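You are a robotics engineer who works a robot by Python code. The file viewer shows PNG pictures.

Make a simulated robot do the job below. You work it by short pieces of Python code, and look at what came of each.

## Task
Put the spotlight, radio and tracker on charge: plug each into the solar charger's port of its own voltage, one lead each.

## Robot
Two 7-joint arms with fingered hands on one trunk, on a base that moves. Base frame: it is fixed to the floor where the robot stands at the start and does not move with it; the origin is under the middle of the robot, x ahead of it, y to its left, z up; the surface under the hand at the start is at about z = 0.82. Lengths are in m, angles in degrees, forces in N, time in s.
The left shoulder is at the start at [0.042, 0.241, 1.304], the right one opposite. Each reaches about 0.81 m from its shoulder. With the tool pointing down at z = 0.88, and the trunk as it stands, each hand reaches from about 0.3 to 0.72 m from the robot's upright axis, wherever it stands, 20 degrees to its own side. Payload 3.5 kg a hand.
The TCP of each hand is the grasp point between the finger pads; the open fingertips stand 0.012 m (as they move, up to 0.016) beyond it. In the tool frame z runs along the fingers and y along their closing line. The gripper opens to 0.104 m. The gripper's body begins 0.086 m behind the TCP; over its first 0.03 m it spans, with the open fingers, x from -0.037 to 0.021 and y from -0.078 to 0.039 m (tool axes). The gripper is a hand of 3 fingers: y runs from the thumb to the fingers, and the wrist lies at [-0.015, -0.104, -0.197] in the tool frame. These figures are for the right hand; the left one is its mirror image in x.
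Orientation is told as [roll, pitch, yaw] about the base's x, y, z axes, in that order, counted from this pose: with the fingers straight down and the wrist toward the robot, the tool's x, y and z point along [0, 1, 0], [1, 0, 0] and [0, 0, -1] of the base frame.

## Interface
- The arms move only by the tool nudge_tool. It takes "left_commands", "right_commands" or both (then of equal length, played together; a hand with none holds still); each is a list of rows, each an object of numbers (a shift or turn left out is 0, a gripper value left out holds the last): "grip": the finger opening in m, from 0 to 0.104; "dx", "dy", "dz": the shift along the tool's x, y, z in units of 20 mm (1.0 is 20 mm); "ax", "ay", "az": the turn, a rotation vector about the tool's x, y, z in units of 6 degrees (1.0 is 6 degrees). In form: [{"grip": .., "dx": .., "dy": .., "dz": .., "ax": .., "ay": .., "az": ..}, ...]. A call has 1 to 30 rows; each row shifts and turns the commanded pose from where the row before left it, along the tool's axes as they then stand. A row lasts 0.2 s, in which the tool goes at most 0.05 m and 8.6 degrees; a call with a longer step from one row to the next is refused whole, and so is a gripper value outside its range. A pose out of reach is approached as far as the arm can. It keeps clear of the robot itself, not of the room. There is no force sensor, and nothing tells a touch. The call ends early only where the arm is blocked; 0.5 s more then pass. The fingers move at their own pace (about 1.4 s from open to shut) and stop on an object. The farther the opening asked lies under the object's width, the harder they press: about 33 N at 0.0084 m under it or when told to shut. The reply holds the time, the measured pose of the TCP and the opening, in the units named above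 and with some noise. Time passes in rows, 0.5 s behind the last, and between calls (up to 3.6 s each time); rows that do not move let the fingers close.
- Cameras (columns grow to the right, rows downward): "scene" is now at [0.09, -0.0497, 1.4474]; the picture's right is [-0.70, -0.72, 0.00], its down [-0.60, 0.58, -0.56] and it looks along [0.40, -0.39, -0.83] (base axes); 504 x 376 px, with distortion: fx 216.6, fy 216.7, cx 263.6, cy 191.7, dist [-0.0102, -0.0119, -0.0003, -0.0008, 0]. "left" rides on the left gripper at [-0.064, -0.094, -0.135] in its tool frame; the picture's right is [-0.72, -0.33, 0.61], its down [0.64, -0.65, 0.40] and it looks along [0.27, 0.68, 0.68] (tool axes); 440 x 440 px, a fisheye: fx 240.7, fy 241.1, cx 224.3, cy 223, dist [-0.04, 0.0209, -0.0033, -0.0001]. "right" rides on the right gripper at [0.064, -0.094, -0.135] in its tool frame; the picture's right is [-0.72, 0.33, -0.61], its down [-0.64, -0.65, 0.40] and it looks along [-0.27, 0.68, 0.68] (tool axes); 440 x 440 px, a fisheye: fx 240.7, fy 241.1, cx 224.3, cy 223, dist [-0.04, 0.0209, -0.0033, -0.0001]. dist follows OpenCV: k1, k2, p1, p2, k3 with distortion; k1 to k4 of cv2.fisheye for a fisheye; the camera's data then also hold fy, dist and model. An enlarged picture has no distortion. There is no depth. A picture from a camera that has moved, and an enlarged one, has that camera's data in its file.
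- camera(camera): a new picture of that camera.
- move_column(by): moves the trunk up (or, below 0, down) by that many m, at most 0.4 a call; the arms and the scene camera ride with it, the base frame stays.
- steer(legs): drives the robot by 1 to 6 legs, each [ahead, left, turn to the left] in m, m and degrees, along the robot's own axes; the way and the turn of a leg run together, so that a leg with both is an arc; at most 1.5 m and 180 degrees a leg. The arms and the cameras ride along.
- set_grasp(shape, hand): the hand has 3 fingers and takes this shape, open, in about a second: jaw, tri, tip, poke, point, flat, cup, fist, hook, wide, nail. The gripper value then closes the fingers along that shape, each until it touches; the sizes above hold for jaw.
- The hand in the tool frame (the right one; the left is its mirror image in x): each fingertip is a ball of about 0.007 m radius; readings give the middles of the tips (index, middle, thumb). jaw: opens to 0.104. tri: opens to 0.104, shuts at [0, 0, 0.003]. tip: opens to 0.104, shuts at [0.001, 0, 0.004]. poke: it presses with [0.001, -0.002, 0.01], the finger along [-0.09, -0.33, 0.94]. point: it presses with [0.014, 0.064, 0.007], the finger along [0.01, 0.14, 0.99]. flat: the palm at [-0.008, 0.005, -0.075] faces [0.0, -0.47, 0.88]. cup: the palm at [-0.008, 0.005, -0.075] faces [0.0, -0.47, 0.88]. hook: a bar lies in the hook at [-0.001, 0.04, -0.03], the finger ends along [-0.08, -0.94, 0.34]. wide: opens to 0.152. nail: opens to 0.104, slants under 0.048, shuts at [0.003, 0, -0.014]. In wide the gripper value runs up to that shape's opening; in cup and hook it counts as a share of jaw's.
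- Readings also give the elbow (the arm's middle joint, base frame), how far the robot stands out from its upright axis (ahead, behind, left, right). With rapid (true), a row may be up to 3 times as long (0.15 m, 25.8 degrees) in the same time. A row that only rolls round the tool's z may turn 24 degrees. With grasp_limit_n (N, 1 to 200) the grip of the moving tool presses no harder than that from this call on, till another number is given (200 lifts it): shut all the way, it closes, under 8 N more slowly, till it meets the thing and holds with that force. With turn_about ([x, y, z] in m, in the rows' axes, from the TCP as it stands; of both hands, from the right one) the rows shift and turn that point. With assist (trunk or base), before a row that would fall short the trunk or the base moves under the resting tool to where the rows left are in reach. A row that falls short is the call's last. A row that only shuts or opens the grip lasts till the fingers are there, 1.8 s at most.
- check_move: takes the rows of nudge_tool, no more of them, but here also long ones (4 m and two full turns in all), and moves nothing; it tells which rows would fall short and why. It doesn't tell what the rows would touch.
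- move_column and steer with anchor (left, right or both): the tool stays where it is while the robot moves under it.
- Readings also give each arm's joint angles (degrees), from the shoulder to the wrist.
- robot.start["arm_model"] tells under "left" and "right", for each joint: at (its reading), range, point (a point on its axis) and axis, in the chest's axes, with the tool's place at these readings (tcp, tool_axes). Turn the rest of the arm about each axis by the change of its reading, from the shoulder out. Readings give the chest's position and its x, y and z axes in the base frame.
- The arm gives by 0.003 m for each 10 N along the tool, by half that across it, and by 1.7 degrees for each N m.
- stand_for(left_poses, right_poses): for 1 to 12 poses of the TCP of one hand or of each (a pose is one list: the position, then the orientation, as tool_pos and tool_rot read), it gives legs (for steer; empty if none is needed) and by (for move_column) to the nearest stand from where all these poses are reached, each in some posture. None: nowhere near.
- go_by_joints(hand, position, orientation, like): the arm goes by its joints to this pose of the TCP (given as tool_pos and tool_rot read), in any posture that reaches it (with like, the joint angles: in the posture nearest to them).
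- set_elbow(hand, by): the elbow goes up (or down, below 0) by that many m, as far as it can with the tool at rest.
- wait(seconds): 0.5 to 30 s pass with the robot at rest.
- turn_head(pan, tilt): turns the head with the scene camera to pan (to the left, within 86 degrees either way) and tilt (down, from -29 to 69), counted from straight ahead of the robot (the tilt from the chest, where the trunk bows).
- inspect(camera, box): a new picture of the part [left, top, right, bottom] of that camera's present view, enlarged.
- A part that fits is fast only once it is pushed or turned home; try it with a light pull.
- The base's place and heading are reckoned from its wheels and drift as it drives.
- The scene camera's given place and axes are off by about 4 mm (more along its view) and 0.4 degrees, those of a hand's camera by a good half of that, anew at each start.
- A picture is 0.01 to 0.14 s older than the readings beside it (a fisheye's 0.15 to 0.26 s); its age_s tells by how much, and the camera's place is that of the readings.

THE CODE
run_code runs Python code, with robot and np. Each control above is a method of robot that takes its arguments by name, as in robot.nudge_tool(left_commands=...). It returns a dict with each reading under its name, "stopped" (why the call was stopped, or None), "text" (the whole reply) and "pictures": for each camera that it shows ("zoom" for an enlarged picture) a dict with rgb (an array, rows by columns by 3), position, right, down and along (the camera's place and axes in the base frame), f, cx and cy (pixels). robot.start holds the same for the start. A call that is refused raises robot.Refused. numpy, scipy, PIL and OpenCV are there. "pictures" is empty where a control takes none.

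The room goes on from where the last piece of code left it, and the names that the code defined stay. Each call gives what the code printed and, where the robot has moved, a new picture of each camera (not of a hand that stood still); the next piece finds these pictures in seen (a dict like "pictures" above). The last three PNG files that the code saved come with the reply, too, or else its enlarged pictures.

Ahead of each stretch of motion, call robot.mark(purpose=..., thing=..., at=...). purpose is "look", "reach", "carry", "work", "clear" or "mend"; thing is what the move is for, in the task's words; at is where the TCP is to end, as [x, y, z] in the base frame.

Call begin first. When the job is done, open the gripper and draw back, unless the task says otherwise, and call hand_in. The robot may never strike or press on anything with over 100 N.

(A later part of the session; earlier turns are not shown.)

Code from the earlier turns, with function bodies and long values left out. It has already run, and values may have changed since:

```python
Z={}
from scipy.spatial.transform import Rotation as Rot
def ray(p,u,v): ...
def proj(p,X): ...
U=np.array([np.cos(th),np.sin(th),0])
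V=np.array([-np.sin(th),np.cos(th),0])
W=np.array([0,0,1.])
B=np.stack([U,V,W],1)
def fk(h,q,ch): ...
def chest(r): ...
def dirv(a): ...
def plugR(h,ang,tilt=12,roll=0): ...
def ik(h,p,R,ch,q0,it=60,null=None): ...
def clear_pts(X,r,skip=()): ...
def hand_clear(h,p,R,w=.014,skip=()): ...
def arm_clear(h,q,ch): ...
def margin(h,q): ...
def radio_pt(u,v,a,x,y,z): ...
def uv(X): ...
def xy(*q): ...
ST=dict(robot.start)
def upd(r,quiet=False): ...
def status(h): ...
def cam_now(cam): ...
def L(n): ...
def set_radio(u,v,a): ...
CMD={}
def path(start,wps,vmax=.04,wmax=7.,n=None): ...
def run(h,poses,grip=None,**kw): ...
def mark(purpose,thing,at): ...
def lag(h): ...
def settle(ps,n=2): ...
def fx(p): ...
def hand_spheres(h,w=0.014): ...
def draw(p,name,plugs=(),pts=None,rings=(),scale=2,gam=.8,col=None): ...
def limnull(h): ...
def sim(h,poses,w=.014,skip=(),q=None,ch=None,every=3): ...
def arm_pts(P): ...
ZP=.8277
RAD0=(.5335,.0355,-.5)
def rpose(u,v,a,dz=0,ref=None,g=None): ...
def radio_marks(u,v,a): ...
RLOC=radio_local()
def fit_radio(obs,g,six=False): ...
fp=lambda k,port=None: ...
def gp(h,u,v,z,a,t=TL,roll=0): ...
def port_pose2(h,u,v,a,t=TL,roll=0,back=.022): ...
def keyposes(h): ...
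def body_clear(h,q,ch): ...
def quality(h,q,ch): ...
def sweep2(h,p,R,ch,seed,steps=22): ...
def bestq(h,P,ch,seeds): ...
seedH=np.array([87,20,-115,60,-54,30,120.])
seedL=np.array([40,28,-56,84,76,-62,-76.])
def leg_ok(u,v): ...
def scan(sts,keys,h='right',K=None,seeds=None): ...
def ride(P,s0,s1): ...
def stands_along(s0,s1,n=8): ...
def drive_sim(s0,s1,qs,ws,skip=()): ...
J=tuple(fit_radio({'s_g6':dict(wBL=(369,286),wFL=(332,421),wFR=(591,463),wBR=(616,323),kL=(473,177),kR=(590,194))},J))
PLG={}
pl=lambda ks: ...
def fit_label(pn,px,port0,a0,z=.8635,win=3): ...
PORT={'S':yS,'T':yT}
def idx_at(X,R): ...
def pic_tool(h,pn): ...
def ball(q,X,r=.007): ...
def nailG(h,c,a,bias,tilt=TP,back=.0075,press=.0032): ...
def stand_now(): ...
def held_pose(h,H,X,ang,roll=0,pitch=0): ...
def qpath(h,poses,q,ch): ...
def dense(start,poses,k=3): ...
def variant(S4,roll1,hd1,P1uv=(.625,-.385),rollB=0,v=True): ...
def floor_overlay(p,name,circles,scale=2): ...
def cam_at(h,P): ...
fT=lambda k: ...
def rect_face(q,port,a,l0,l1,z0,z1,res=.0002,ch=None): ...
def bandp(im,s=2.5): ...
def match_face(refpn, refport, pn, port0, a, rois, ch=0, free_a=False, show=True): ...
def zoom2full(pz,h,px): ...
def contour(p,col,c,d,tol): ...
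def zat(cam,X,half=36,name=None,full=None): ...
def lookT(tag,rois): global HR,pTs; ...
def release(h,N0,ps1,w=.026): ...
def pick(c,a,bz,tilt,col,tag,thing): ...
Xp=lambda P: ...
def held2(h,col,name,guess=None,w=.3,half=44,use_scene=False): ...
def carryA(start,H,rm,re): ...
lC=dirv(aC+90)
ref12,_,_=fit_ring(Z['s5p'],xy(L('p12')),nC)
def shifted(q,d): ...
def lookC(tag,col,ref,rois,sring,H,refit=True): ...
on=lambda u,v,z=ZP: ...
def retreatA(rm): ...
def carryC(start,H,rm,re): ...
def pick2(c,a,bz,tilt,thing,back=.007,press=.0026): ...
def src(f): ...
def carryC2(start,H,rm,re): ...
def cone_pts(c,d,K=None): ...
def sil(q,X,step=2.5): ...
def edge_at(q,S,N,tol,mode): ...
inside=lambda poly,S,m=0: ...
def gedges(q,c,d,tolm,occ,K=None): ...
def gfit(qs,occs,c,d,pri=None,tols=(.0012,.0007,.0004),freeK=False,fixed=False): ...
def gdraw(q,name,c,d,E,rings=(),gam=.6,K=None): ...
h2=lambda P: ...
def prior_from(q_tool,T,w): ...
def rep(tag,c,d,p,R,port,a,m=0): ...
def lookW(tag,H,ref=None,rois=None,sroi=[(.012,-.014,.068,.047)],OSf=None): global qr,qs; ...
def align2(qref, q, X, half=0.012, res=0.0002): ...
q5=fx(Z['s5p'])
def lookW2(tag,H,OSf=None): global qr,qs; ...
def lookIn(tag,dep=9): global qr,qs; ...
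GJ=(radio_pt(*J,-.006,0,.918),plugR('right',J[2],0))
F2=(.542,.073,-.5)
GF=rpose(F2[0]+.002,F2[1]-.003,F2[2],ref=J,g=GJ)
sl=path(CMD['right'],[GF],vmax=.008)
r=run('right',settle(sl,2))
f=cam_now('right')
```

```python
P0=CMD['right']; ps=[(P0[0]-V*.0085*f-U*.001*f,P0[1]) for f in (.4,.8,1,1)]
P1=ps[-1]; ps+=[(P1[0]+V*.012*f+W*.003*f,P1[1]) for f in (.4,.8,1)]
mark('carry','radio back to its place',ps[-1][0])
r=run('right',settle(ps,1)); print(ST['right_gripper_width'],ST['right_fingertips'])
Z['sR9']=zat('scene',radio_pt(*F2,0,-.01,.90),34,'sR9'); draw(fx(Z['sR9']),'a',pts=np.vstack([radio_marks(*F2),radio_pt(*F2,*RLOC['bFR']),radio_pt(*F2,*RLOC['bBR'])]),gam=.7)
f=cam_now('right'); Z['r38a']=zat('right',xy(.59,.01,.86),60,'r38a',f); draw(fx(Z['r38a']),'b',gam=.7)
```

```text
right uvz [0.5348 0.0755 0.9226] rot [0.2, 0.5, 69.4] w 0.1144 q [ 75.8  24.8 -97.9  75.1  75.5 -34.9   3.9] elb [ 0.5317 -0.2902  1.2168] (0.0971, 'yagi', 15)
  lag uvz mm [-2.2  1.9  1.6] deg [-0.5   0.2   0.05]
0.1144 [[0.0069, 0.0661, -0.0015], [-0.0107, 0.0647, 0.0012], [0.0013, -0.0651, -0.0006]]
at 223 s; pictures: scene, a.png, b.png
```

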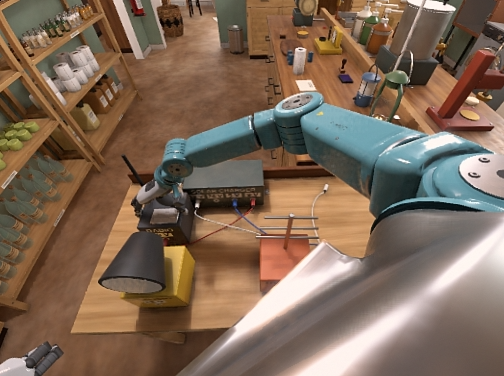

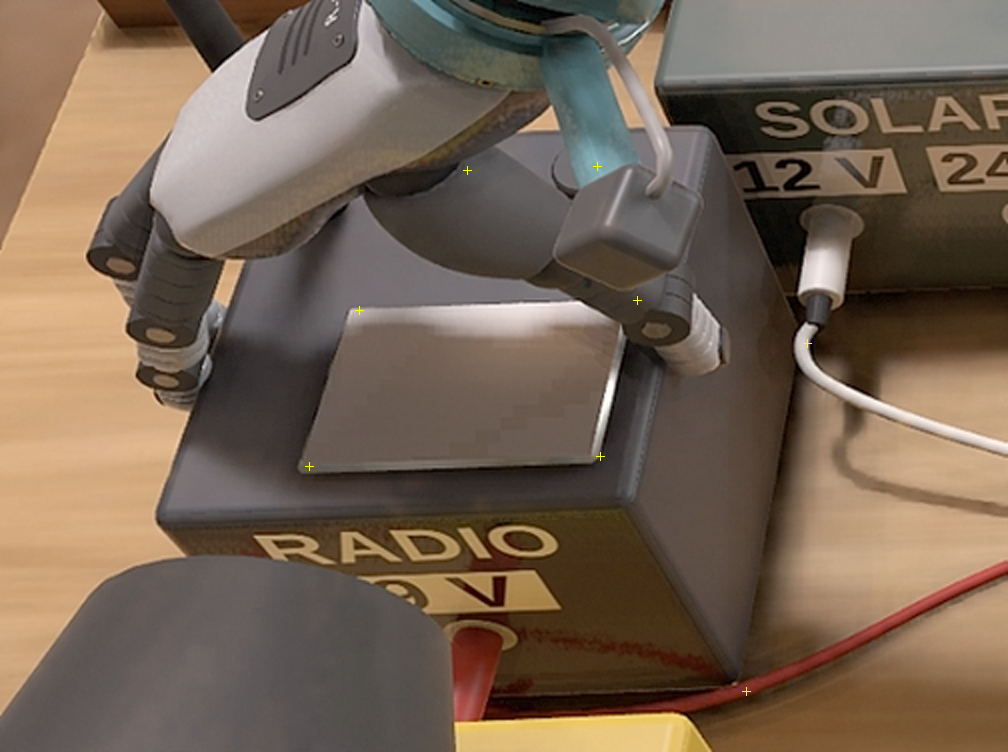

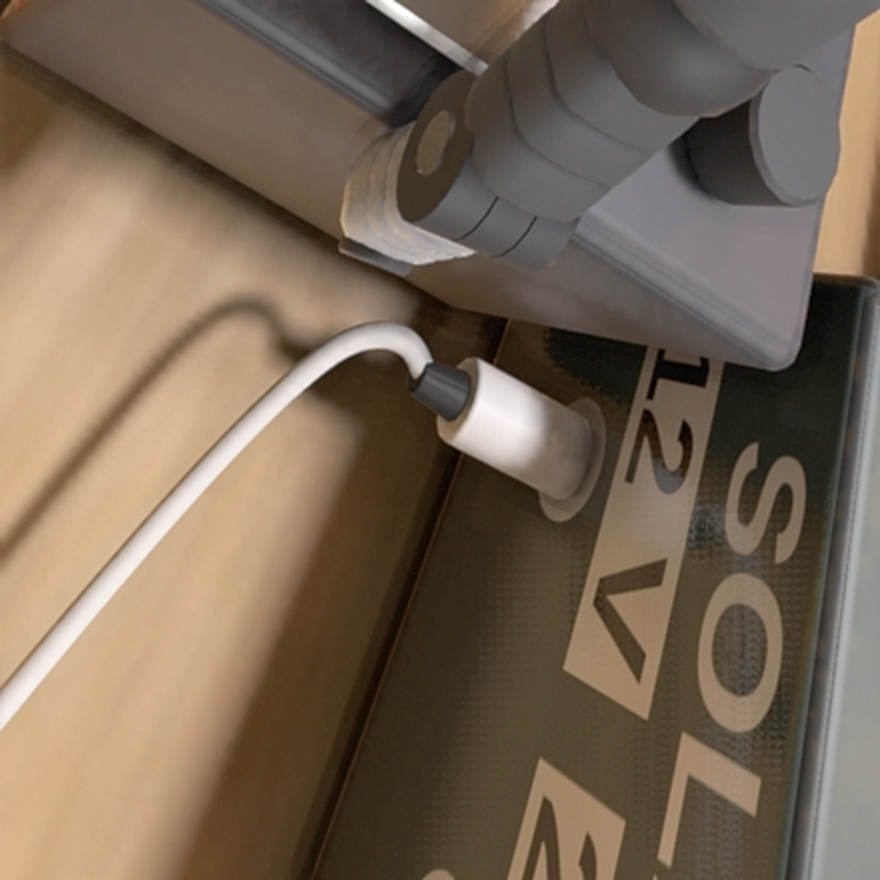

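```python
x=fit_radio({'sR9':{'wBL':(349,311),'wFL':(299,466),'wFR':(594,459),'bFR':(735,683)}},F2,six=True)
x=fit_radio({'sR9':{'wBL':(349,311),'wFL':(299,466),'wFR':(594,459)}},F2); print('from start mm',np.hypot(x[0]-RAD0[0],x[1]-RAD0[1])*1000, 'scene offset',(align2(q5,fx(Z['sR9']),ref12-lC*.02+W*.05,half=.015)@B*1000).round(1))
RADF=tuple(x); set_radio(*RADF)
print(PLG['w2']); Z['sw2']=zat('scene',xy(.66,-.455,.83),22,'sw2'); draw(fx(Z['sw2']),'a',gam=.8)
Z['sw2b']=zat('scene',xy(.52,-.36,.83),70,'sw2b'); draw(fx(Z['sw2b']),'b',gam=.8)
```

```text
radio [ 0.5458  0.0781 -0.2092 -0.0006  0.9459 -1.5191] rms px 0.6
radio [ 0.5418  0.0754 -0.4787] rms px 0.79
align [-0.28  0.25 -0.15] corr 0.964
from start mm 40.71404465931042 scene offset [-0.3  0.3 -0.1]
(array([ 0.679 , -0.4635,  0.8277]), -18.5)
at 223 s; pictures: a.png, b.png
```

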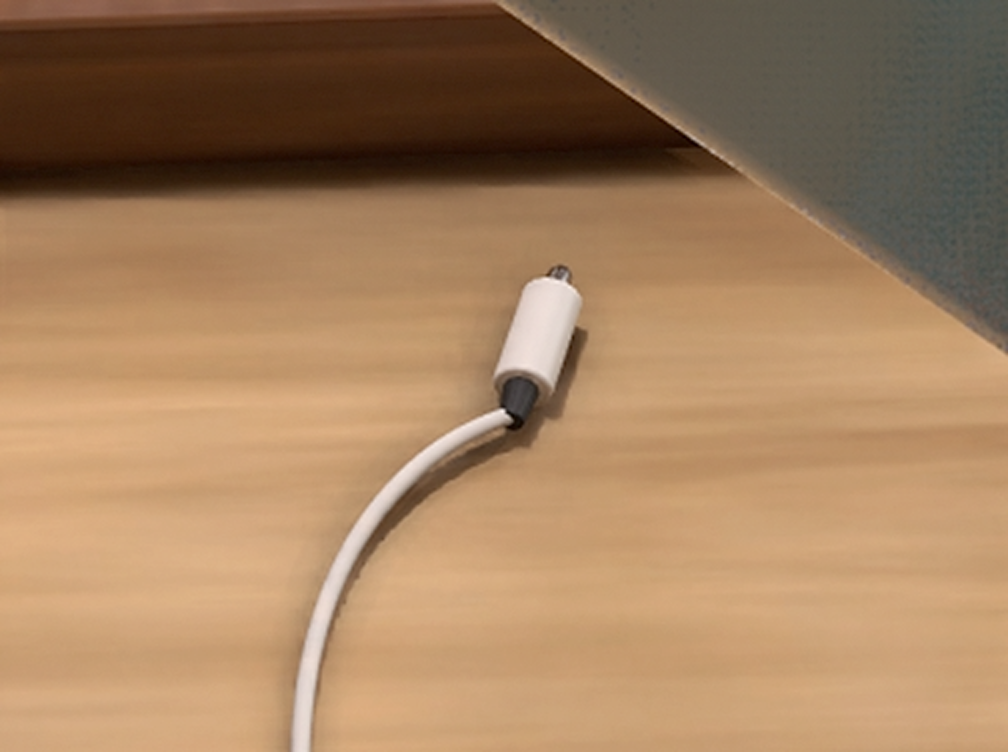

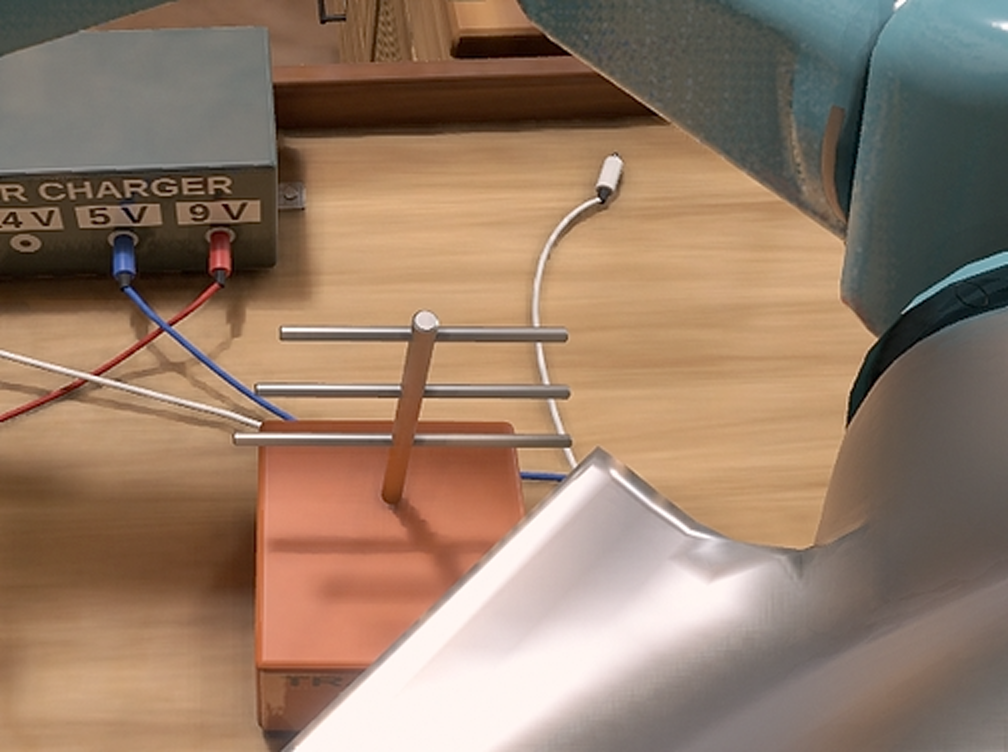

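```python
q=fx(Z['sw2']); o,dd=ray(q,*h2((538,338))); c0=o+dd*(ZP-o[2])/dd[2]
c,d,K,E,m=gfit([q],[[]],c0,dirv(-22),lambda c,d:np.array([(c[2]-ZP)*1e4,d[2]*300]),tols=(.002,.001,.0005)); print(uv(c),np.degrees(np.arctan2(d@V,d@U)),m); gdraw(q,'a',c,d,E[0],gam=.8)
PLG['w2']=(uv(c),np.degrees(np.arctan2(d@V,d@U)))
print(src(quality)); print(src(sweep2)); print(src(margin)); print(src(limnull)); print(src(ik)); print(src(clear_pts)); print(seedH,seedL); print(PORT['S'],L('pS')); print([ (j['range']) for j in robot.start['arm_model']['right']['joints']] if 'joints' in robot.start['arm_model']['right'] else robot.start['arm_model']['right'])
status('left')
```

```text
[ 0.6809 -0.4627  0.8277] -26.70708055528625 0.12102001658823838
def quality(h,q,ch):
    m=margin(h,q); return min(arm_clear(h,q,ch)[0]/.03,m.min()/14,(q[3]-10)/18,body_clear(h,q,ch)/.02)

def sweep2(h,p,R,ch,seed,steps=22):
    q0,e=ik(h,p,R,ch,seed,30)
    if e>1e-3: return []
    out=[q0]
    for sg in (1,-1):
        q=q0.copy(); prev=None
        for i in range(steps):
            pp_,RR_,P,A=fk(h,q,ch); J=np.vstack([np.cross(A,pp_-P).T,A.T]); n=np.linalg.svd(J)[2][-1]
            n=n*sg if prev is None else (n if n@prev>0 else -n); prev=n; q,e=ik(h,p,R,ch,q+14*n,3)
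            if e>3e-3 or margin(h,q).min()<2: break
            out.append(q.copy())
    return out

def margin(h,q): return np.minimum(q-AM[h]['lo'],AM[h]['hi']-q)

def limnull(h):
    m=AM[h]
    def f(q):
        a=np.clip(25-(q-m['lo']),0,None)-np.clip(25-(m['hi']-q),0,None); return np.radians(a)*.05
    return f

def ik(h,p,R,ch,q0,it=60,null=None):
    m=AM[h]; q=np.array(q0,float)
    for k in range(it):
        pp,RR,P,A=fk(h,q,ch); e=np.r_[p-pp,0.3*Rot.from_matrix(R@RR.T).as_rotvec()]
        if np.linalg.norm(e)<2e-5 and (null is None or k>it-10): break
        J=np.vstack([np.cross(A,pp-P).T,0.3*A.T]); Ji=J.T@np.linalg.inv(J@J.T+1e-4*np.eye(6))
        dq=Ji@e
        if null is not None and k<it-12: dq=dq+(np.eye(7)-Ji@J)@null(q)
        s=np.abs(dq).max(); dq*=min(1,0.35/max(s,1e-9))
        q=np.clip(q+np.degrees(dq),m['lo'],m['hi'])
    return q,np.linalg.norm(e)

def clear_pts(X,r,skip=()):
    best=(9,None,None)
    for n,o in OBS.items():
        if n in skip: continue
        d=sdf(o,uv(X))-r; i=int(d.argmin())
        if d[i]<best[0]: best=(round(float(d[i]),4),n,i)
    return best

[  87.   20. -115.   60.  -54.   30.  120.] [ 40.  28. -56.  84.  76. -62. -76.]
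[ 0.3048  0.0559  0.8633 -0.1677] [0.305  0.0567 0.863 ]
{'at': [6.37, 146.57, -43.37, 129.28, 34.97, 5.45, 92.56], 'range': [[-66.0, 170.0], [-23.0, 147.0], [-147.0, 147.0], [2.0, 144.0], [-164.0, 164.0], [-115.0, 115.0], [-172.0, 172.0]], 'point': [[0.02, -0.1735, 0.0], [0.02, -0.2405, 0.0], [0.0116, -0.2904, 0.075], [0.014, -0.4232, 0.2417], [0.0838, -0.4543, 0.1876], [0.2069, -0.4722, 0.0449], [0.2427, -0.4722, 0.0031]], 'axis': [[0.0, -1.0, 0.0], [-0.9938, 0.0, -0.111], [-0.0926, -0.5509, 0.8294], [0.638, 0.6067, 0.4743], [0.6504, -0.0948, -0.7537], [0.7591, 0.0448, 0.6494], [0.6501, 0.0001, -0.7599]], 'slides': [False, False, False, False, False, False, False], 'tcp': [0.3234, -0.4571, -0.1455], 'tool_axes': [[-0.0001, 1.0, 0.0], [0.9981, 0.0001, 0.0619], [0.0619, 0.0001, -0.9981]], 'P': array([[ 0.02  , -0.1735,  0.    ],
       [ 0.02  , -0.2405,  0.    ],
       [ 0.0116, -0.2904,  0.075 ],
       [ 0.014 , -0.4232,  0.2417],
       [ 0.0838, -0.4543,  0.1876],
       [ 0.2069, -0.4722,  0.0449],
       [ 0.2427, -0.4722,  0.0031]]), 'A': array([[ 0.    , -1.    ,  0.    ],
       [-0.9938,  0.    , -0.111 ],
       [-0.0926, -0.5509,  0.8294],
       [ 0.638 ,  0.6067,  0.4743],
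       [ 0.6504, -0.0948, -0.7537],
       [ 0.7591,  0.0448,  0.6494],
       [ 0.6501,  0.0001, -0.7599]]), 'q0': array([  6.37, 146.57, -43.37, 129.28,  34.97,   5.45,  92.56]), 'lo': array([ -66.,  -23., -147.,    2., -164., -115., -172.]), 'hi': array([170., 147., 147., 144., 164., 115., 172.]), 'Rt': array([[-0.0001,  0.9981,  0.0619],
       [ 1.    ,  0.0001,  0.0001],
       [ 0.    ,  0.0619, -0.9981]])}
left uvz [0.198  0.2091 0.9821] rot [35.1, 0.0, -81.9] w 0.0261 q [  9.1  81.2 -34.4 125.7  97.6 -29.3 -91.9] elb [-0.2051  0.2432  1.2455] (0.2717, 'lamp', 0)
at 223 s; pictures: a.png
```

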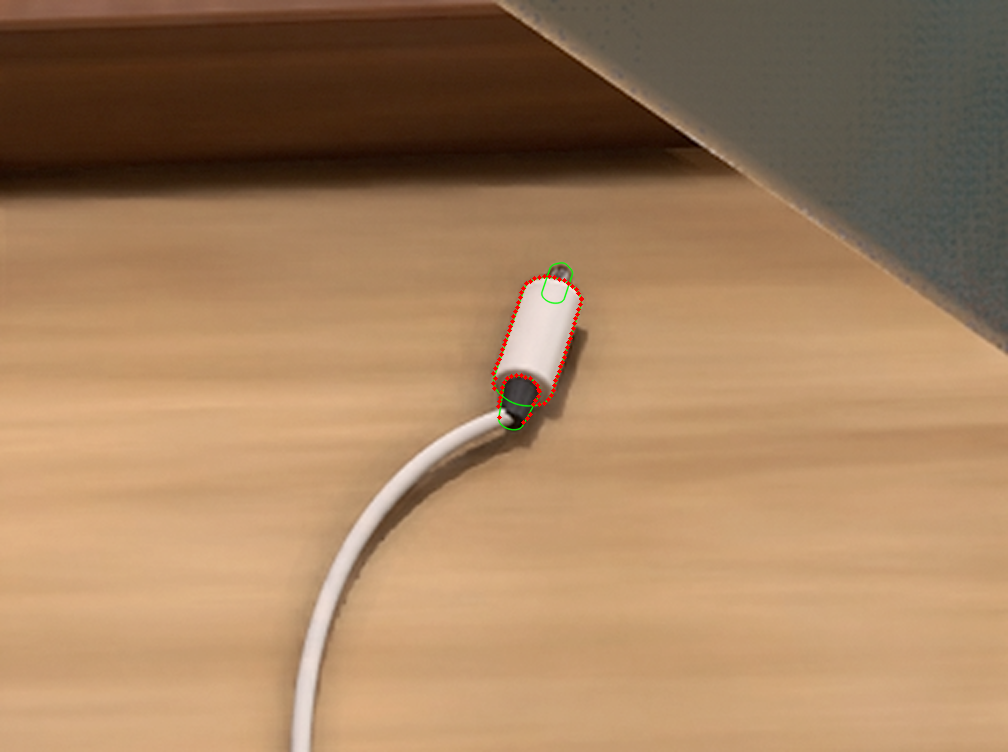

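```python
ch3=chest(ST); qn=np.array(ST['right_joint angles'],float); cW=xy(*PLG['w2'][0]); aW=-26.
t_=np.radians(20); H0=(np.array([-.003,-.0022,-.010]),np.array([-np.cos(t_),-.01,np.sin(t_)])); H0=(H0[0],H0[1]/np.linalg.norm(H0[1]))
pS0=xy(.305,.0567,.863); aS=-.2
KS={'pick':nailG('right',cW,aW,W*.0003,tilt=26,back=.007,press=.0026)}
for ro in (10,0,-10,-20): KS['S%d'%ro]=held_pose('right',H0,pS0+U*.005,aS,ro)
for ro in (-10,-20,-30):
    for a_ in (0,25): KS['c%d_%d'%(ro,a_)]=held_pose('right',H0,xy(.385,-.085,.925),a_,ro)
for k,P in KS.items():
    qs_=sweep2('right',*P,ch3,[50,70,-90,110,0,10,30]); 
    if not qs_: print(k,'none'); continue
    vs=[quality('right',q_,ch3) for q_ in qs_]; i=int(np.argmax(vs)); q_=qs_[i]
    print(k,'best %.1f'%vs[i],q_.round(0),arm_clear('right',q_,ch3),'body %.3f'%body_clear('right',q_,ch3),'hand',hand_clear('right',*P,.012,('table',)),'good range q1',[round(min(q[0] for q,v in zip(qs_,vs) if v>1)),round(max(q[0] for q,v in zip(qs_,vs) if v>1))] if max(vs)>1 else None)
```

```text
pick best 4.0 [ -6.  81. -48.  86. -68. -13. 116.] (0.136, 'table', 0) body 0.206 hand (0.0384, 'rail', 6) good range q1 [-31, 66]
S10 best 1.4 [  4.   1. -57. 100. -23. -55.   6.] (0.0423, 'trk', 12) body 0.035 hand (0.0073, 'spot', 6) good range q1 [-2, 4]
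S0 best 1.2 [ 10.  -3. -59.  98. -18. -68.   3.] (0.0367, 'trk', 12) body 0.024 hand (0.0073, 'spot', 6) good range q1 [10, 10]
S-10 best 1.0 [  76.   -9. -124.   92.   33.  -66.   68.] (0.0311, 'lamp', 1) body 0.051 hand (0.0073, 'spot', 6) good range q1 [76, 76]
S-20 best 0.7 [  77.  -13. -122.   84.   48.  -66.   56.] (0.0226, 'lamp', 2) body 0.042 hand (0.0072, 'spot', 6) good range q1 None
c-10_0 best 1.0 [ -1.  10. -41. 130.  -7. -90. -20.] (0.0555, 'yagi', 2) body 0.032 hand (0.0125, 'spot', 2) good range q1 None
c-10_25 best 0.7 [ -6.   8. -29. 132.  11. -89. -52.] (0.0217, 'yagi', 0) body 0.047 hand (0.0097, 'yagi', 15) good range q1 None
c-20_0 best 1.3 [  91.   13. -128.  125.   39.  -71.   68.] (0.0481, 'yagi', 3) body 0.054 hand (0.0062, 'spot', 2) good range q1 [0, 91]
c-20_25 best 1.0 [ -5.  -1. -30. 129.  -2. -99. -59.] (0.0447, 'yagi', 1) body 0.024 hand (0.0299, 'spot', 2) good range q1 [-5, 93]
c-30_0 best 1.8 [  85.   13. -119.  118.   51.  -77.   53.] (0.0531, 'yagi', 5) body 0.062 hand (0.0053, 'spot', 2) good range q1 [78, 99]
c-30_25 best 1.4 [  90.   15. -126.  124.   46.  -67.   37.] (0.0475, 'yagi', 3) body 0.052 hand (0.0292, 'spot', 2) good range q1 [83, 97]
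at 223 s; pictures: none, as the robot has not moved
```

```python
print({k:np.round(globals()[k],3).tolist() for k in ('S0','S1','S2','S3','S4','S5','ST2') if k in globals() and not isinstance(globals()[k],dict)})
s0=stand_now(); dz=ST['chest position'][2]-1.3052; print(s0,dz,{k:v for k,v in ST.items() if 'stands out' in k or 'out' in k})
Gp=KS['pick']
# way from the radio to the plug
P0=CMD['right']; upR=(P0[0]+W*.05,P0[1])
def toW2(rm,zm=.99):
    hov=(Gp[0]+W*.023,Gp[1])
    return path(upR,[(xy(.55,-.06,zm),plugR('right',0,8,rm*.6)),(xy(.60,-.26,zm-.02),plugR('right',-8,16,rm)),(Gp[0]+W*.06+V*.015-U*.005,plugR('right',aW+3,25,rm*.2)),hov],vmax=.04)
q1=qpath('right',dense(P0,[upR],5),qn,ch3)[-1]
for rm in (-10,0,8,16,24):
    ps=toW2(rm); print(rm,end=' '); sim('right',dense(upR,ps),w=.024,skip=('table',),q=q1,every=0); Q=qpath('right',dense(upR,ps),q1,ch3); print('   ',Q[-1].round(0),np.abs(np.diff(Q,axis=0)).max(0).round(1))
```

```text
{'S2': [0.056, 0.064, 5.432], 'S3': [0.073, -0.219, 38.55], 'S4': [-0.1, 0.065, 0.63], 'ST2': [0.05, 0.06, 6.0, 0.0]}
(np.float64(0.07319201064717011), np.float64(-0.2188440033004068), np.float64(38.450416238515714)) 0.0015000000000000568 {'stands out': [0.61, 0.24, 0.606, 0.41], "left joints allow a turn about the tool's z of": [200.0, -210.0], "right joints allow a turn about the tool's z of": [0.0, 0.0]}
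-10 rows 51 worst hand (0.0121, 'aerial', 7, 0) arm (0.1171, 'yagi', 16, 0) err 0.0033 margin 0
    [  69.   86. -129.   91.  -66.  -19.  123.] [ 8.6  3.1  9.9  3.2 31.3  3.9 33.3]
0 rows 51 worst hand (0.0122, 'aerial', 7, 0) arm (0.1123, 'yagi', 0, 14) err 0.2295 margin 0
    [  82.   85. -144.   91.  -66.  -21.  125.] [21.7 13.7  9.1  8.5 22.8 10.3 23.6]
8 rows 51 worst hand (0.0122, 'aerial', 7, 0) arm (0.1062, 'yagi', 0, 17) err 0.23 margin 0
    [  79.   85. -140.   91.  -66.  -21.  124.] [16.8 16.4  7.6  8.7 20.1 12.1 33.7]
16 rows 51 worst hand (0.0123, 'aerial', 7, 0) arm (0.0992, 'yagi', 0, 20) err 0.0791 margin 0
    [  68.   86. -128.   91.  -66.  -19.  123.] [15.5  8.8  5.2  4.  25.9  9.4 33.7]
24 rows 51 worst hand (0.0124, 'aerial', 7, 0) arm (0.0926, 'yagi', 1, 20) err 0.0 margin 21
    [  7.  86. -63.  91. -64. -15. 117.] [10.8  3.3  9.3  4.3 26.9  3.  26.5]
at 223 s; pictures: none, as the robot has not moved
```

```python
def corr_clear(P,q,du=.24,n=13):
    hs=hand_spheres('right',.012); X=P[0]+hs[:,:3]@P[1].T; Xa,ra=arm_pts(fk('right',q,ch3)[2]); 
    S=-np.linspace(0,du,n)[:,None,None]*U
    return clear_pts((X[None]+S).reshape(-1,3),np.tile(hs[:,3],n),('table',)),clear_pts((Xa[None]+S).reshape(-1,3),np.tile(ra,n),('table',))
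out=[]
for z_ in (.92,.94):
 for a_ in (0,15,30,45):
  for ro in (0,-10,-20,-30):
    best=None
    for v_ in np.arange(-.13,-.04,.005):
        P=held_pose('right',H0,xy(.52,v_,z_),a_,ro); hs=hand_spheres('right',.012); X=P[0]+hs[:,:3]@P[1].T; S=-np.linspace(0,.24,13)[:,None,None]*U
        hc=clear_pts((X[None]+S).reshape(-1,3),np.tile(hs[:,3],13),('table',))
        if best is None or hc[0]>best[0][0]: best=(hc,v_,P)
    hc,v_,P=best; o=[]
    for q_ in sweep2('right',*P,ch3,[75,45,-105,105,60,-45,20],steps=8):
        o.append((corr_clear(P,q_)[1][0],q_))
    o.sort(key=lambda t:t[1][0]); print(z_,a_,ro,'v %.3f'%v_,hc[:2],' arm by q1:',[(int(q_[0]),round(c_,3)) for c_,q_ in o[::3]])
```

```text
0.92 0 0 v -0.045 (-0.0081, 'spot')  arm by q1: [(14, -0.053), (31, -0.051), (53, -0.028), (75, -0.016), (94, -0.004)]
0.92 0 -10 v -0.075 (0.0001, 'yagi')  arm by q1: [(17, -0.051), (35, -0.038), (58, -0.013), (81, 0.001), (99, 0.009)]
0.92 0 -20 v -0.095 (0.016, 'spot')  arm by q1: [(21, -0.055), (40, -0.032), (63, -0.0), (85, 0.015), (103, 0.027)]
0.92 0 -30 v -0.110 (0.0291, 'yagi')  arm by q1: [(25, -0.052), (43, -0.031), (65, 0.006), (88, 0.03), (105, 0.046)]
0.92 15 0 v -0.045 (-0.0214, 'yagi')  arm by q1: [(17, -0.05), (34, -0.037), (56, -0.029), (77, -0.023), (93, -0.017)]
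0.92 15 -10 v -0.050 (-0.0034, 'yagi')  arm by q1: [(21, -0.049), (39, -0.032), (61, -0.01), (83, 0.004), (100, 0.014)]
0.92 15 -20 v -0.070 (0.0005, 'yagi')  arm by q1: [(24, -0.05), (42, -0.028), (65, 0.003), (87, 0.019), (104, 0.032)]
0.92 15 -30 v -0.080 (0.0135, 'spot')  arm by q1: [(27, -0.052), (45, -0.03), (67, 0.01), (89, 0.036), (106, 0.055)]
0.92 30 0 v -0.045 (-0.0297, 'yagi')  arm by q1: [(22, -0.05), (41, -0.033), (64, -0.028), (83, -0.023), (94, -0.019), (99, -0.018)]
0.92 30 -10 v -0.045 (-0.0199, 'yagi')  arm by q1: [(24, -0.051), (42, -0.021), (65, -0.008), (86, 0.003), (100, 0.009)]
0.92 30 -20 v -0.045 (-0.0044, 'spot')  arm by q1: [(27, -0.054), (45, -0.024), (67, 0.005), (89, 0.026), (104, 0.04)]
0.92 30 -30 v -0.060 (0.0059, 'yagi')  arm by q1: [(29, -0.049), (47, -0.024), (69, 0.013), (91, 0.038)]
0.92 45 0 v -0.045 (-0.0291, 'yagi')  arm by q1: [(29, -0.047), (48, -0.031), (71, -0.026), (90, -0.021), (97, -0.018)]
0.92 45 -10 v -0.045 (-0.0228, 'yagi')  arm by q1: [(28, -0.049), (47, -0.018), (69, -0.006), (91, 0.001)]
0.92 45 -20 v -0.045 (-0.0216, 'yagi')  arm by q1: [(29, -0.053), (47, -0.012), (70, 0.007), (91, 0.022)]
0.92 45 -30 v -0.045 (-0.0028, 'yagi')  arm by q1: [(30, -0.053), (49, -0.017), (71, 0.015), (92, 0.04)]
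0.94 0 0 v -0.050 (-0.0087, 'lamp')  arm by q1: [(15, -0.05), (33, -0.038), (55, -0.01), (78, -0.001), (97, 0.007)]
0.94 0 -10 v -0.075 (0.0097, 'lamp')  arm by q1: [(19, -0.053), (37, -0.029), (61, 0.005), (84, 0.016), (103, 0.022)]
0.94 0 -20 v -0.095 (0.0196, 'yagi')  arm by q1: [(23, -0.049), (42, -0.022), (65, 0.017), (88, 0.033), (106, 0.04)]
0.94 0 -30 v -0.110 (0.0291, 'yagi')  arm by q1: [(27, -0.046), (45, -0.021), (68, 0.023), (90, 0.045), (108, 0.058)]
0.94 15 0 v -0.045 (-0.019, 'yagi')  arm by q1: [(18, -0.052), (36, -0.025), (59, -0.011), (80, -0.005), (97, -0.002)]
0.94 15 -10 v -0.050 (-0.0035, 'lamp')  arm by q1: [(23, -0.051), (41, -0.021), (64, 0.008), (86, 0.021), (103, 0.028)]
0.94 15 -20 v -0.065 (0.0036, 'lamp')  arm by q1: [(26, -0.048), (44, -0.021), (67, 0.019), (89, 0.038), (107, 0.049)]
0.94 15 -30 v -0.080 (0.0135, 'lamp')  arm by q1: [(29, -0.048), (47, -0.022), (69, 0.026), (91, 0.051), (109, 0.066)]
0.94 30 0 v -0.045 (-0.02, 'yagi')  arm by q1: [(23, -0.046), (43, -0.015), (66, -0.009), (86, -0.008), (98, -0.008), (103, -0.008)]
0.94 30 -10 v -0.045 (-0.0199, 'yagi')  arm by q1: [(25, -0.05), (44, -0.011), (67, 0.01), (89, 0.018), (104, 0.024)]
0.94 30 -20 v -0.045 (-0.0026, 'lamp')  arm by q1: [(28, -0.054), (47, -0.014), (69, 0.022), (91, 0.041), (107, 0.052)]
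0.94 30 -30 v -0.060 (0.006, 'yagi')  arm by q1: [(31, -0.055), (49, -0.016), (71, 0.029), (93, 0.054)]
0.94 45 0 v -0.045 (-0.0192, 'yagi')  arm by q1: [(29, -0.04), (48, -0.013), (71, -0.007), (92, -0.007), (101, -0.007), (103, -0.007)]
0.94 45 -10 v -0.045 (-0.0228, 'yagi')  arm by q1: [(29, -0.049), (48, -0.0), (71, 0.01), (93, 0.017)]
0.94 45 -20 v -0.045 (-0.0216, 'yagi')  arm by q1: [(30, -0.053), (49, -0.002), (72, 0.023), (93, 0.038)]
0.94 45 -30 v -0.045 (-0.0027, 'yagi')  arm by q1: [(32, -0.049), (51, -0.008), (73, 0.031), (95, 0.054)]
at 223 s; pictures: none, as the robot has not moved
```

```python
hs=hand_spheres('right',.012); nS=17
def sweepS(phi,du=.26): return -np.linspace(0,du,nS)[:,None,None]*(U+np.tan(np.radians(phi))*V)
res_=[]
for z_ in (.95,.98,1.01):
 for phi in (0,12,24):
  for a_ in (-10,0,10):
   for ro in (-5,-15,-25):
    best=None; S=sweepS(phi)
    for v_ in np.arange(-.12,.01,.005):
        P=held_pose('right',H0,xy(.54,v_,z_),a_,ro); X=P[0]+hs[:,:3]@P[1].T
        hc=clear_pts((X[None]+S).reshape(-1,3),np.tile(hs[:,3],nS),('table',))
        if best is None or hc[0]>best[0][0]: best=(hc,v_,P)
    hc,v_,P=best; o=[]
    for q_ in sweep2('right',*P,ch3,[75,45,-105,105,60,-45,20],steps=4):
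        Xa,ra=arm_pts(fk('right',q_,ch3)[2]); o.append((int(q_[0]),clear_pts((Xa[None]+S).reshape(-1,3),np.tile(ra,nS),('table',))[0]))
    o.sort(); res_.append((hc[0],z_,phi,a_,ro,round(v_,3),hc[1],o[::2]))
for z_ in (.95,.98,1.01):
    for r_ in sorted([r_ for r_ in res_ if r_[1]==z_],reverse=True)[:9]: print(r_)
```

```text
(0.0367, 0.95, 12, -10, -25, np.float64(-0.1), 'spot', [(53, 0.0027), (68, 0.0286), (83, 0.0403), (97, 0.0504), (108, 0.0562)])
(0.0313, 0.95, 0, -10, -25, np.float64(-0.115), 'yagi', [(52, 0.0046), (67, 0.0292), (83, 0.0413), (97, 0.0512), (109, 0.0559)])
(0.0299, 0.95, 12, -10, -15, np.float64(-0.08), 'yagi', [(49, -0.0032), (64, 0.0206), (80, 0.0304), (94, 0.0379), (106, 0.0419)])
(0.0291, 0.95, 12, 0, -25, np.float64(-0.09), 'yagi', [(53, 0.0065), (68, 0.0297), (84, 0.04), (98, 0.0487), (109, 0.0534)])
(0.0283, 0.95, 24, 0, -25, np.float64(-0.075), 'radio', [(54, 0.0053), (69, 0.0284), (84, 0.0387), (97, 0.0466), (109, 0.0503)])
(0.0276, 0.95, 24, -10, -25, np.float64(-0.085), 'yagi', [(53, 0.0023), (68, 0.0282), (83, 0.0389), (97, 0.0482), (108, 0.0531)])
(0.0267, 0.95, 24, -10, -15, np.float64(-0.065), 'radio', [(50, -0.005), (65, 0.0202), (80, 0.0298), (94, 0.0363), (106, 0.0404)])
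(0.0254, 0.95, 12, 0, -15, np.float64(-0.065), 'spot', [(50, 0.0006), (66, 0.0212), (81, 0.031), (95, 0.0376), (107, 0.0417)])
(0.0241, 0.95, 24, 0, -15, np.float64(-0.05), 'radio', [(51, -0.0014), (66, 0.0204), (81, 0.0303), (95, 0.0358), (107, 0.0389)])
(0.0485, 0.98, 12, -10, -25, np.float64(-0.09), 'yagi', [(56, 0.0169), (71, 0.0546), (86, 0.0692), (100, 0.0796), (112, 0.0838)])
(0.0444, 0.98, 12, 0, -25, np.float64(-0.08), 'lamp', [(57, 0.02), (72, 0.0554), (87, 0.0689), (101, 0.0781), (113, 0.0814)])
(0.0424, 0.98, 24, -10, -25, np.float64(-0.065), 'lamp', [(57, 0.0138), (72, 0.0545), (86, 0.0704), (100, 0.0816), (112, 0.0867)])
(0.0403, 0.98, 12, -10, -15, np.float64(-0.08), 'lamp', [(52, 0.0136), (68, 0.0476), (84, 0.0575), (98, 0.0636), (111, 0.0643)])
(0.0399, 0.98, 24, 0, -25, np.float64(-0.06), 'lamp', [(58, 0.0184), (72, 0.0549), (87, 0.0685), (101, 0.0778), (113, 0.081)])
(0.0391, 0.98, 24, 10, -25, np.float64(-0.055), 'yagi', [(58, 0.023), (73, 0.0559), (88, 0.0671), (102, 0.0741), (113, 0.0754)])
(0.0372, 0.98, 24, -10, -15, np.float64(-0.06), 'yagi', [(53, 0.0115), (68, 0.0471), (84, 0.0575), (98, 0.0641), (110, 0.0658)])
(0.0358, 0.98, 12, 10, -25, np.float64(-0.065), 'lamp', [(58, 0.0228), (73, 0.0565), (88, 0.07), (102, 0.0793), (114, 0.0823)])
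(0.0342, 0.98, 0, -10, -25, np.float64(-0.115), 'lamp', [(55, 0.0204), (70, 0.055), (86, 0.0672), (101, 0.0754), (113, 0.0772)])
(0.0485, 1.01, 12, -10, -25, np.float64(-0.09), 'yagi', [(60, 0.0304), (74, 0.0789), (90, 0.0954), (104, 0.1048), (117, 0.1072)])
(0.0481, 1.01, 12, -10, -15, np.float64(-0.085), 'lamp', [(56, 0.0312), (71, 0.0727), (87, 0.0836), (102, 0.0876), (115, 0.0876)])
(0.0472, 1.01, 12, 0, -25, np.float64(-0.085), 'yagi', [(60, 0.0368), (75, 0.0813), (91, 0.0942), (105, 0.1017), (118, 0.1025)])
(0.0435, 1.01, 12, 10, -25, np.float64(-0.075), 'yagi', [(61, 0.0408), (76, 0.0824), (92, 0.0943), (106, 0.1006), (118, 0.1006)])
(0.0432, 1.01, 24, -10, -25, np.float64(-0.065), 'lamp', [(60, 0.0287), (75, 0.0774), (90, 0.0963), (104, 0.1065), (116, 0.1096)])
(0.0431, 1.01, 24, -10, -15, np.float64(-0.065), 'yagi', [(57, 0.0287), (72, 0.0709), (87, 0.0841), (102, 0.0889), (115, 0.0889)])
(0.04, 1.01, 24, 0, -15, np.float64(-0.06), 'yagi', [(57, 0.0358), (73, 0.0747), (88, 0.0819), (103, 0.0841), (116, 0.0841)])
(0.0397, 1.01, 12, -10, -5, np.float64(-0.07), 'lamp', [(51, 0.0232), (67, 0.0603), (83, 0.068), (98, 0.07), (112, 0.0699)])
(0.0396, 1.01, 24, 0, -25, np.float64(-0.06), 'lamp', [(61, 0.0345), (75, 0.0807), (90, 0.0949), (105, 0.1034), (117, 0.1049)])
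at 223 s; pictures: none, as the robot has not moved
```

```python
CE=held_pose('right',H0,xy(.54,-.083,.985),-10,-18)
def evalp(start,ps,q,ch,w=.012,skip=('table',)):
    D=dense(start,ps,2); Q=qpath('right',D,q,ch); err=max(np.linalg.norm(fk('right',q_,ch)[0]-P[0]) for q_,P in zip(Q,D))
    return dict(q=Q[-1].round(0),step=round(np.abs(np.diff(np.vstack([q,Q]),axis=0)).max()*2),trav=round(np.abs(np.diff(np.vstack([q,Q]),axis=0)).sum()),hand=min(hand_clear('right',*P,w,skip)[:2] for P in D),arm=min(arm_clear('right',q_,ch)[:2] for q_ in Q),mar=round(min(margin('right',q_).min() for q_ in Q)),err=round(err,4),n=len(ps))
hov=(Gp[0]+W*.023,Gp[1])
for rm,tl in ((24,16),(30,16),(30,8),(36,12),(24,4)):
  for r2 in (8,16):
    ps=path(upR,[(xy(.55,-.06,.985),plugR('right',0,tl*.4,rm*.55)),(xy(.60,-.26,.96),plugR('right',-8,tl,rm)),(Gp[0]+W*.06+V*.03-U*.012,plugR('right',aW+5,23,r2)),hov],vmax=.04); print(rm,tl,r2,evalp(upR,ps,q1,ch3,.024))
```

```text
24 16 8 {'q': array([-14.,  85., -40.,  91., -62., -13., 113.]), 'step': 79, 'trav': 781, 'hand': (0.0134, 'aerial'), 'arm': (0.0931, 'yagi'), 'mar': 22, 'err': np.float64(0.0), 'n': 17}
24 16 16 {'q': array([-14.,  85., -40.,  91., -62., -13., 113.]), 'step': 80, 'trav': 833, 'hand': (0.0134, 'aerial'), 'arm': (0.0931, 'yagi'), 'mar': 14, 'err': np.float64(0.0), 'n': 18}
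30 16 8 {'q': array([-37.,  76.,  -7.,  91., -29.,  -6.,  70.]), 'step': 49, 'trav': 699, 'hand': (0.0135, 'aerial'), 'arm': (0.0885, 'yagi'), 'mar': 10, 'err': np.float64(0.0), 'n': 17}
30 16 16 {'q': array([-37.,  76.,  -7.,  91., -28.,  -6.,  69.]), 'step': 48, 'trav': 718, 'hand': (0.0135, 'aerial'), 'arm': (0.0885, 'yagi'), 'mar': 16, 'err': np.float64(0.0), 'n': 18}
30 8 8 {'q': array([  47.,   87., -106.,   91.,  114.,   18.,  -59.]), 'step': 19, 'trav': 441, 'hand': (0.0133, 'aerial'), 'arm': (0.107, 'yagi'), 'mar': 27, 'err': np.float64(0.0), 'n': 17}
30 8 16 {'q': array([  45.,   87., -103.,   91.,  115.,   18.,  -60.]), 'step': 20, 'trav': 463, 'hand': (0.0133, 'aerial'), 'arm': (0.107, 'yagi'), 'mar': 27, 'err': np.float64(0.0), 'n': 18}
36 12 8 {'q': array([-38.,  73.,  -2.,  91.,   8.,  -5.,  29.]), 'step': 37, 'trav': 635, 'hand': (0.0135, 'aerial'), 'arm': (0.0935, 'yagi'), 'mar': 6, 'err': np.float64(0.0), 'n': 17}
36 12 16 {'q': array([-38.,  72.,  -2.,  91.,  11.,  -5.,  25.]), 'step': 37, 'trav': 624, 'hand': (0.0135, 'aerial'), 'arm': (0.0935, 'yagi'), 'mar': 11, 'err': np.float64(0.0), 'n': 18}
24 4 8 {'q': array([-35.,  79., -13.,  91., 132.,   8., -88.]), 'step': 81, 'trav': 862, 'hand': (0.0131, 'aerial'), 'arm': (0.1168, 'yagi'), 'mar': 0, 'err': np.float64(0.0006), 'n': 17}
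24 4 16 {'q': array([-36.,  78., -11.,  91., 137.,   7., -94.]), 'step': 77, 'trav': 879, 'hand': (0.0131, 'aerial'), 'arm': (0.1168, 'yagi'), 'mar': 0, 'err': np.float64(0.0007), 'n': 18}
at 223 s; pictures: none, as the robot has not moved
```

```python
def jline(qa,qb,n,ch=None):
    ch=ch or ch3; v=np.minimum(1,np.minimum(np.arange(n)+.5,n-np.arange(n)-.5)/1.5); f=np.cumsum(v)/v.sum()
    return [fk('right',qa+(qb-qa)*t,ch)[:2] for t in f]
hov2=(Gp[0]+W*.05,Gp[1])
qB=ik('right',*hov2,ch3,[47,87,-106,91,114,18,-59],40)[0]; print(q1.round(0),qB.round(0))
qC=ik('right',*CE,ch3,[80,45,-108,105,70,-50,10],40)[0]; print(qC.round(0))
rng=np.random.default_rng(0)
for nm_,qa,qb in (('to plug',q1,qB),('to gap',qB,qC)):
    ps=jline(qa,qb,20); print(nm_); 
    for P in ps[::2]: print('  ',uv(P[0]).round(3),hand_clear('right',*P,.024,('table',)),'tilt/roll/head',np.degrees([np.arcsin(P[1][:,2]@np.cross(P[1][:,1],W)/np.linalg.norm(np.cross(P[1][:,1],W))),np.arcsin(P[1][2,1]),np.arctan2(-P[1][:,1]@U,P[1][:,1]@V)]).round(0))
    st=fk('right',qa,ch3)[:2]; print(evalp(st,ps,qa,ch3,.024))
    for k in range(4):
        ch_=(ch3[0]+rng.normal(0,.004,3),Rot.from_rotvec(rng.normal(0,.01,3)).as_matrix()@ch3[1]); qa_=ik('right',*st,ch_,qa+rng.normal(0,3,7),40)[0]; print('  pert',evalp(st,ps,qa_,ch_,.024))
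```

```text
[ 81.  28. -97.  82.  76. -39.   7.] [  49.   91. -104.   96.  121.   15.  -67.]
[  88.   39. -107.  116.   50.  -69.   37.]
to plug
   [0.54  0.067 0.966] (0.0099, 'aerial', 7) tilt/roll/head [-0.  0. -0.]
   [0.559 0.028 0.94 ] (0.0093, 'knobs', 0) tilt/roll/head [-2.  2. -1.]
   [ 0.577 -0.015  0.915] (-0.0018, 'knobs', 1) tilt/roll/head [-3.  4. -2.]
   [ 0.596 -0.061  0.894] (-0.007, 'charger', 6) tilt/roll/head [-2.  6. -4.]
   [ 0.614 -0.112  0.876] (-0.0247, 'charger', 6) tilt/roll/head [-1.  7. -7.]
   [ 0.632 -0.169  0.862] (-0.0382, 'charger', 6) tilt/roll/head [  2.   8. -10.]
   [ 0.649 -0.231  0.852] (-0.0397, 'charger', 2) tilt/roll/head [  6.   7. -13.]
   [ 0.663 -0.298  0.847] (0.0143, 'charger', 2) tilt/roll/head [ 11.   6. -17.]
   [ 0.675 -0.372  0.849] (0.0524, 'rail', 6) tilt/roll/head [ 17.   4. -21.]
   [ 0.682 -0.45   0.86 ] (0.052, 'rail', 6) tilt/roll/head [ 25.   1. -25.]
{'q': array([  66.,   91., -121.,   96.,  121.,   14.,  -68.]), 'step': 19, 'trav': 336, 'hand': (-0.0455, 'charger'), 'arm': (0.0868, 'charger'), 'mar': 26, 'err': np.float64(0.0003), 'n': 20}
  pert {'q': array([  62.,   91., -118.,   95.,  120.,   15.,  -66.]), 'step': 19, 'trav': 327, 'hand': (-0.0455, 'charger'), 'arm': (0.0868, 'charger'), 'mar': 29, 'err': np.float64(0.0), 'n': 20}
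  pert {'q': array([-51.,  73.,  12.,  97.,  23.,  -8.,  15.]), 'step': 24, 'trav': 529, 'hand': (-0.0455, 'charger'), 'arm': (0.0868, 'charger'), 'mar': 15, 'err': np.float64(0.0), 'n': 20}
  pert {'q': array([-50.,  74.,  11.,  96.,  25.,  -8.,  14.]), 'step': 25, 'trav': 534, 'hand': (-0.0455, 'charger'), 'arm': (0.0868, 'charger'), 'mar': 16, 'err': np.float64(0.0), 'n': 20}
  pert {'q': array([-54.,  73.,  15.,  97.,  20.,  -8.,  17.]), 'step': 25, 'trav': 526, 'hand': (-0.0455, 'charger'), 'arm': (0.0868, 'charger'), 'mar': 12, 'err': np.float64(0.0), 'n': 20}
to gap
   [ 0.677 -0.447  0.859] (0.0554, 'rail', 6) tilt/roll/head [ 24.   1. -25.]
   [ 0.638 -0.362  0.848] (0.0749, 'charger', 2) tilt/roll/head [ 12.   3. -19.]
   [ 0.597 -0.294  0.849] (0.0132, 'charger', 2) tilt/roll/head [  3.   3. -12.]
   [ 0.558 -0.243  0.856] (0.0152, 'pl9', 1) tilt/roll/head [-4.  1. -6.]
   [ 0.527 -0.206  0.866] (0.0326, 'cab5', 0) tilt/roll/head [-8. -3. -1.]
   [ 0.507 -0.179  0.878] (0.0346, 'yagi', 17) tilt/roll/head [-8. -8.  3.]
   [ 0.497 -0.158  0.893] (0.0176, 'yagi', 17) tilt/roll/head [ -6. -14.   5.]
   [ 0.498 -0.136  0.912] (-0.0019, 'yagi', 17) tilt/roll/head [ -0. -18.   3.]
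   [ 0.505 -0.113  0.937] (0.0137, 'yagi', 17) tilt/roll/head [  8. -21.  -1.]
   [ 0.516 -0.085  0.968] (0.0476, 'yagi', 17) tilt/roll/head [ 18. -19.  -8.]
{'q': array([  96.,   37., -117.,  116.,   52.,  -63.,   42.]), 'step': 14, 'trav': 433, 'hand': (-0.0048, 'yagi'), 'arm': (0.07, 'yagi'), 'mar': 18, 'err': np.float64(0.0), 'n': 20}
  pert {'q': array([  97.,   38., -117.,  117.,   53.,  -64.,   41.]), 'step': 14, 'trav': 425, 'hand': (-0.0048, 'yagi'), 'arm': (0.07, 'yagi'), 'mar': 22, 'err': np.float64(0.0), 'n': 20}
  pert {'q': array([  98.,   36., -122.,  116.,   52.,  -60.,   44.]), 'step': 86, 'trav': 876, 'hand': (-0.0048, 'yagi'), 'arm': (0.07, 'yagi'), 'mar': 0, 'err': np.float64(0.1732), 'n': 20}
  pert {'q': array([ 100.,   35., -123.,  116.,   52.,  -59.,   44.]), 'step': 81, 'trav': 931, 'hand': (-0.0048, 'yagi'), 'arm': (0.07, 'yagi'), 'mar': 0, 'err': np.float64(0.1763), 'n': 20}
  pert {'q': array([  98.,   36., -118.,  118.,   52.,  -64.,   43.]), 'step': 39, 'trav': 556, 'hand': (-0.0048, 'yagi'), 'arm': (0.07, 'yagi'), 'mar': 0, 'err': np.float64(0.0762), 'n': 20}
at 223 s; pictures: none, as the robot has not moved
```

```python
import time
def qfast(ps,q,ch):
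    out=[]
    for p,R in ps: q,e=ik('right',p,R,ch,q,14,limnull('right')); out.append(np.r_[q,e])
    return np.array(out)
PERT=[((ch3[0]+rng.normal(0,.005,3),Rot.from_rotvec(rng.normal(0,.012,3)).as_matrix()@ch3[1]),rng.normal(0,3,7)) for k in range(3)]
def score(start,ps,q,robust=False):
    D=dense(start,ps,2); o=[]
    for ch_,dq in [(ch3,0)]+(PERT if robust else []):
        qa=ik('right',*start,ch_,q+dq,30)[0]; Q=qfast(D,qa,ch_); dQ=np.abs(np.diff(np.vstack([qa,Q[:,:7]]),axis=0))
        o.append((dQ.sum()+6*dQ.max()*2+3e4*Q[:,7].max()+8*max(0,25-min(margin('right',q_[:7]).min() for q_ in Q)),Q[-1,:7],dQ.max()*2,dQ.sum()))
    return o
def wayW(x): return path(upR,[(xy(.55,-.05,.975),plugR('right',x[0],x[1],x[2])),(xy(.57,-.20,.95),plugR('right',x[3],x[4],x[5])),(xy(.63,-.35,.91),plugR('right',x[6],x[7],x[8])),(Gp[0]+W*.05+V*.012-U*.004,plugR('right',aW+3,26,0)),hov],vmax=.04)
t0=time.time()
for x in ([5,18,10,12,22,16,5,26,6],[5,18,8,10,24,12,0,26,4],[0,18,10,5,24,16,0,26,6],[0,14,8,0,22,14,-10,26,6],[5,20,12,10,26,20,0,28,8],[0,20,10,0,28,18,-10,30,6]):
    ps=wayW(x); print(x,len(ps),[(round(s[0]),s[1].round(0).tolist(),round(s[2])) for s in score(upR,ps,q1,True)])
print(time.time()-t0)
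```

```text
[5, 18, 10, 12, 22, 16, 5, 26, 6] 18 [(707, [53.0, 86.0, -112.0, 91.0, 114.0, 18.0, -59.0], 24), (920, [9.0, 87.0, -68.0, 93.0, 120.0, 17.0, -66.0], 40), (707, [57.0, 87.0, -116.0, 90.0, 112.0, 19.0, -56.0], 24), (7830, [116.0, 109.0, -147.0, 98.0, 12.0, -6.0, 26.0], 17)]
[5, 18, 8, 10, 24, 12, 0, 26, 4] 17 [(1029, [63.0, 86.0, -123.0, 91.0, -66.0, -19.0, 122.0], 46), (873, [67.0, 87.0, -128.0, 93.0, -62.0, -20.0, 118.0], 34), (1851, [84.0, 85.0, -146.0, 90.0, -69.0, -21.0, 127.0], 51), (7832, [103.0, 102.0, -147.0, 98.0, -46.0, -8.0, 90.0], 20)]
[0, 18, 10, 5, 24, 16, 0, 26, 6] 17 [(886, [26.0, 87.0, -84.0, 91.0, -65.0, -17.0, 119.0], 28), (844, [32.0, 87.0, -92.0, 93.0, -61.0, -18.0, 116.0], 25), (907, [28.0, 87.0, -86.0, 90.0, -68.0, -17.0, 122.0], 32), (938, [39.0, 88.0, -97.0, 90.0, -67.0, -17.0, 122.0], 30)]
[0, 14, 8, 0, 22, 14, -10, 26, 6] 17 [(670, [40.0, 87.0, -98.0, 91.0, -65.0, -17.0, 120.0], 20), (661, [41.0, 87.0, -102.0, 93.0, -61.0, -19.0, 116.0], 19), (686, [42.0, 87.0, -100.0, 90.0, -68.0, -18.0, 123.0], 22), (683, [53.0, 88.0, -112.0, 90.0, -67.0, -17.0, 122.0], 21)]
[5, 20, 12, 10, 26, 20, 0, 28, 8] 18 [(1141, [-36.0, 77.0, -9.0, 91.0, -38.0, -6.0, 79.0], 39), (11895, [-42.0, 65.0, 6.0, 93.0, -135.0, 10.0, 165.0], 62), (1198, [-39.0, 77.0, -6.0, 90.0, -44.0, -6.0, 85.0], 45), (3117, [-41.0, 78.0, -5.0, 90.0, -43.0, -6.0, 86.0], 48)]
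[0, 20, 10, 0, 28, 18, -10, 30, 6] 17 [(717, [34.0, 87.0, -92.0, 91.0, -65.0, -17.0, 120.0], 25), (705, [35.0, 87.0, -95.0, 93.0, -61.0, -18.0, 116.0], 23), (726, [34.0, 87.0, -92.0, 90.0, -68.0, -18.0, 122.0], 26), (727, [42.0, 88.0, -101.0, 90.0, -67.0, -17.0, 122.0], 25)]
5.789486885070801
at 223 s; pictures: none, as the robot has not moved
```

```python
def opt(mk,start,q,x0,sig,n=40,extra=None):
    def f(x):
        ps=mk(x); o=score(start,ps,q,True); v=np.mean([s[0] for s in o])*.5+.5*max(s[0] for s in o)
        return v+(extra(ps,o) if extra else 0)
    best=(f(x0),np.array(x0,float))
    for i in range(n):
        x=best[1]+rng.normal(0,1,len(x0))*sig*(1 if i<n*.6 else .5); v=f(x)
        if v<best[0]: best=(v,x)
    return best
t0=time.time()
bW=opt(wayW,upR,q1,[0,14,8,0,22,14,-10,26,6],2.,36); print(bW,time.time()-t0); ps=wayW(bW[1]); print([(round(s[0]),s[1].round(0).tolist(),round(s[2])) for s in score(upR,ps,q1,True)]); print(evalp(upR,ps,q1,ch3,.024))
```

```text
(np.float64(634.6854112698663), array([ 0.7223, 14.9893, 10.9217, -0.5668, 19.0005, 12.2099, -9.002 , 29.8648,  4.7822])) 32.460092544555664
[(622, [43.0, 87.0, -102.0, 91.0, -65.0, -18.0, 120.0], 15), (622, [44.0, 87.0, -105.0, 93.0, -62.0, -19.0, 116.0], 15), (626, [46.0, 87.0, -104.0, 90.0, -68.0, -18.0, 123.0], 14), (642, [57.0, 88.0, -117.0, 90.0, -67.0, -18.0, 123.0], 16)]
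{'q': array([  43.,   87., -102.,   91.,  -65.,  -18.,  120.]), 'step': 15, 'trav': 497, 'hand': (0.0074, 'yagi'), 'arm': (0.0729, 'yagi'), 'mar': 20, 'err': np.float64(0.0), 'n': 17}
at 223 s; pictures: none, as the robot has not moved
```

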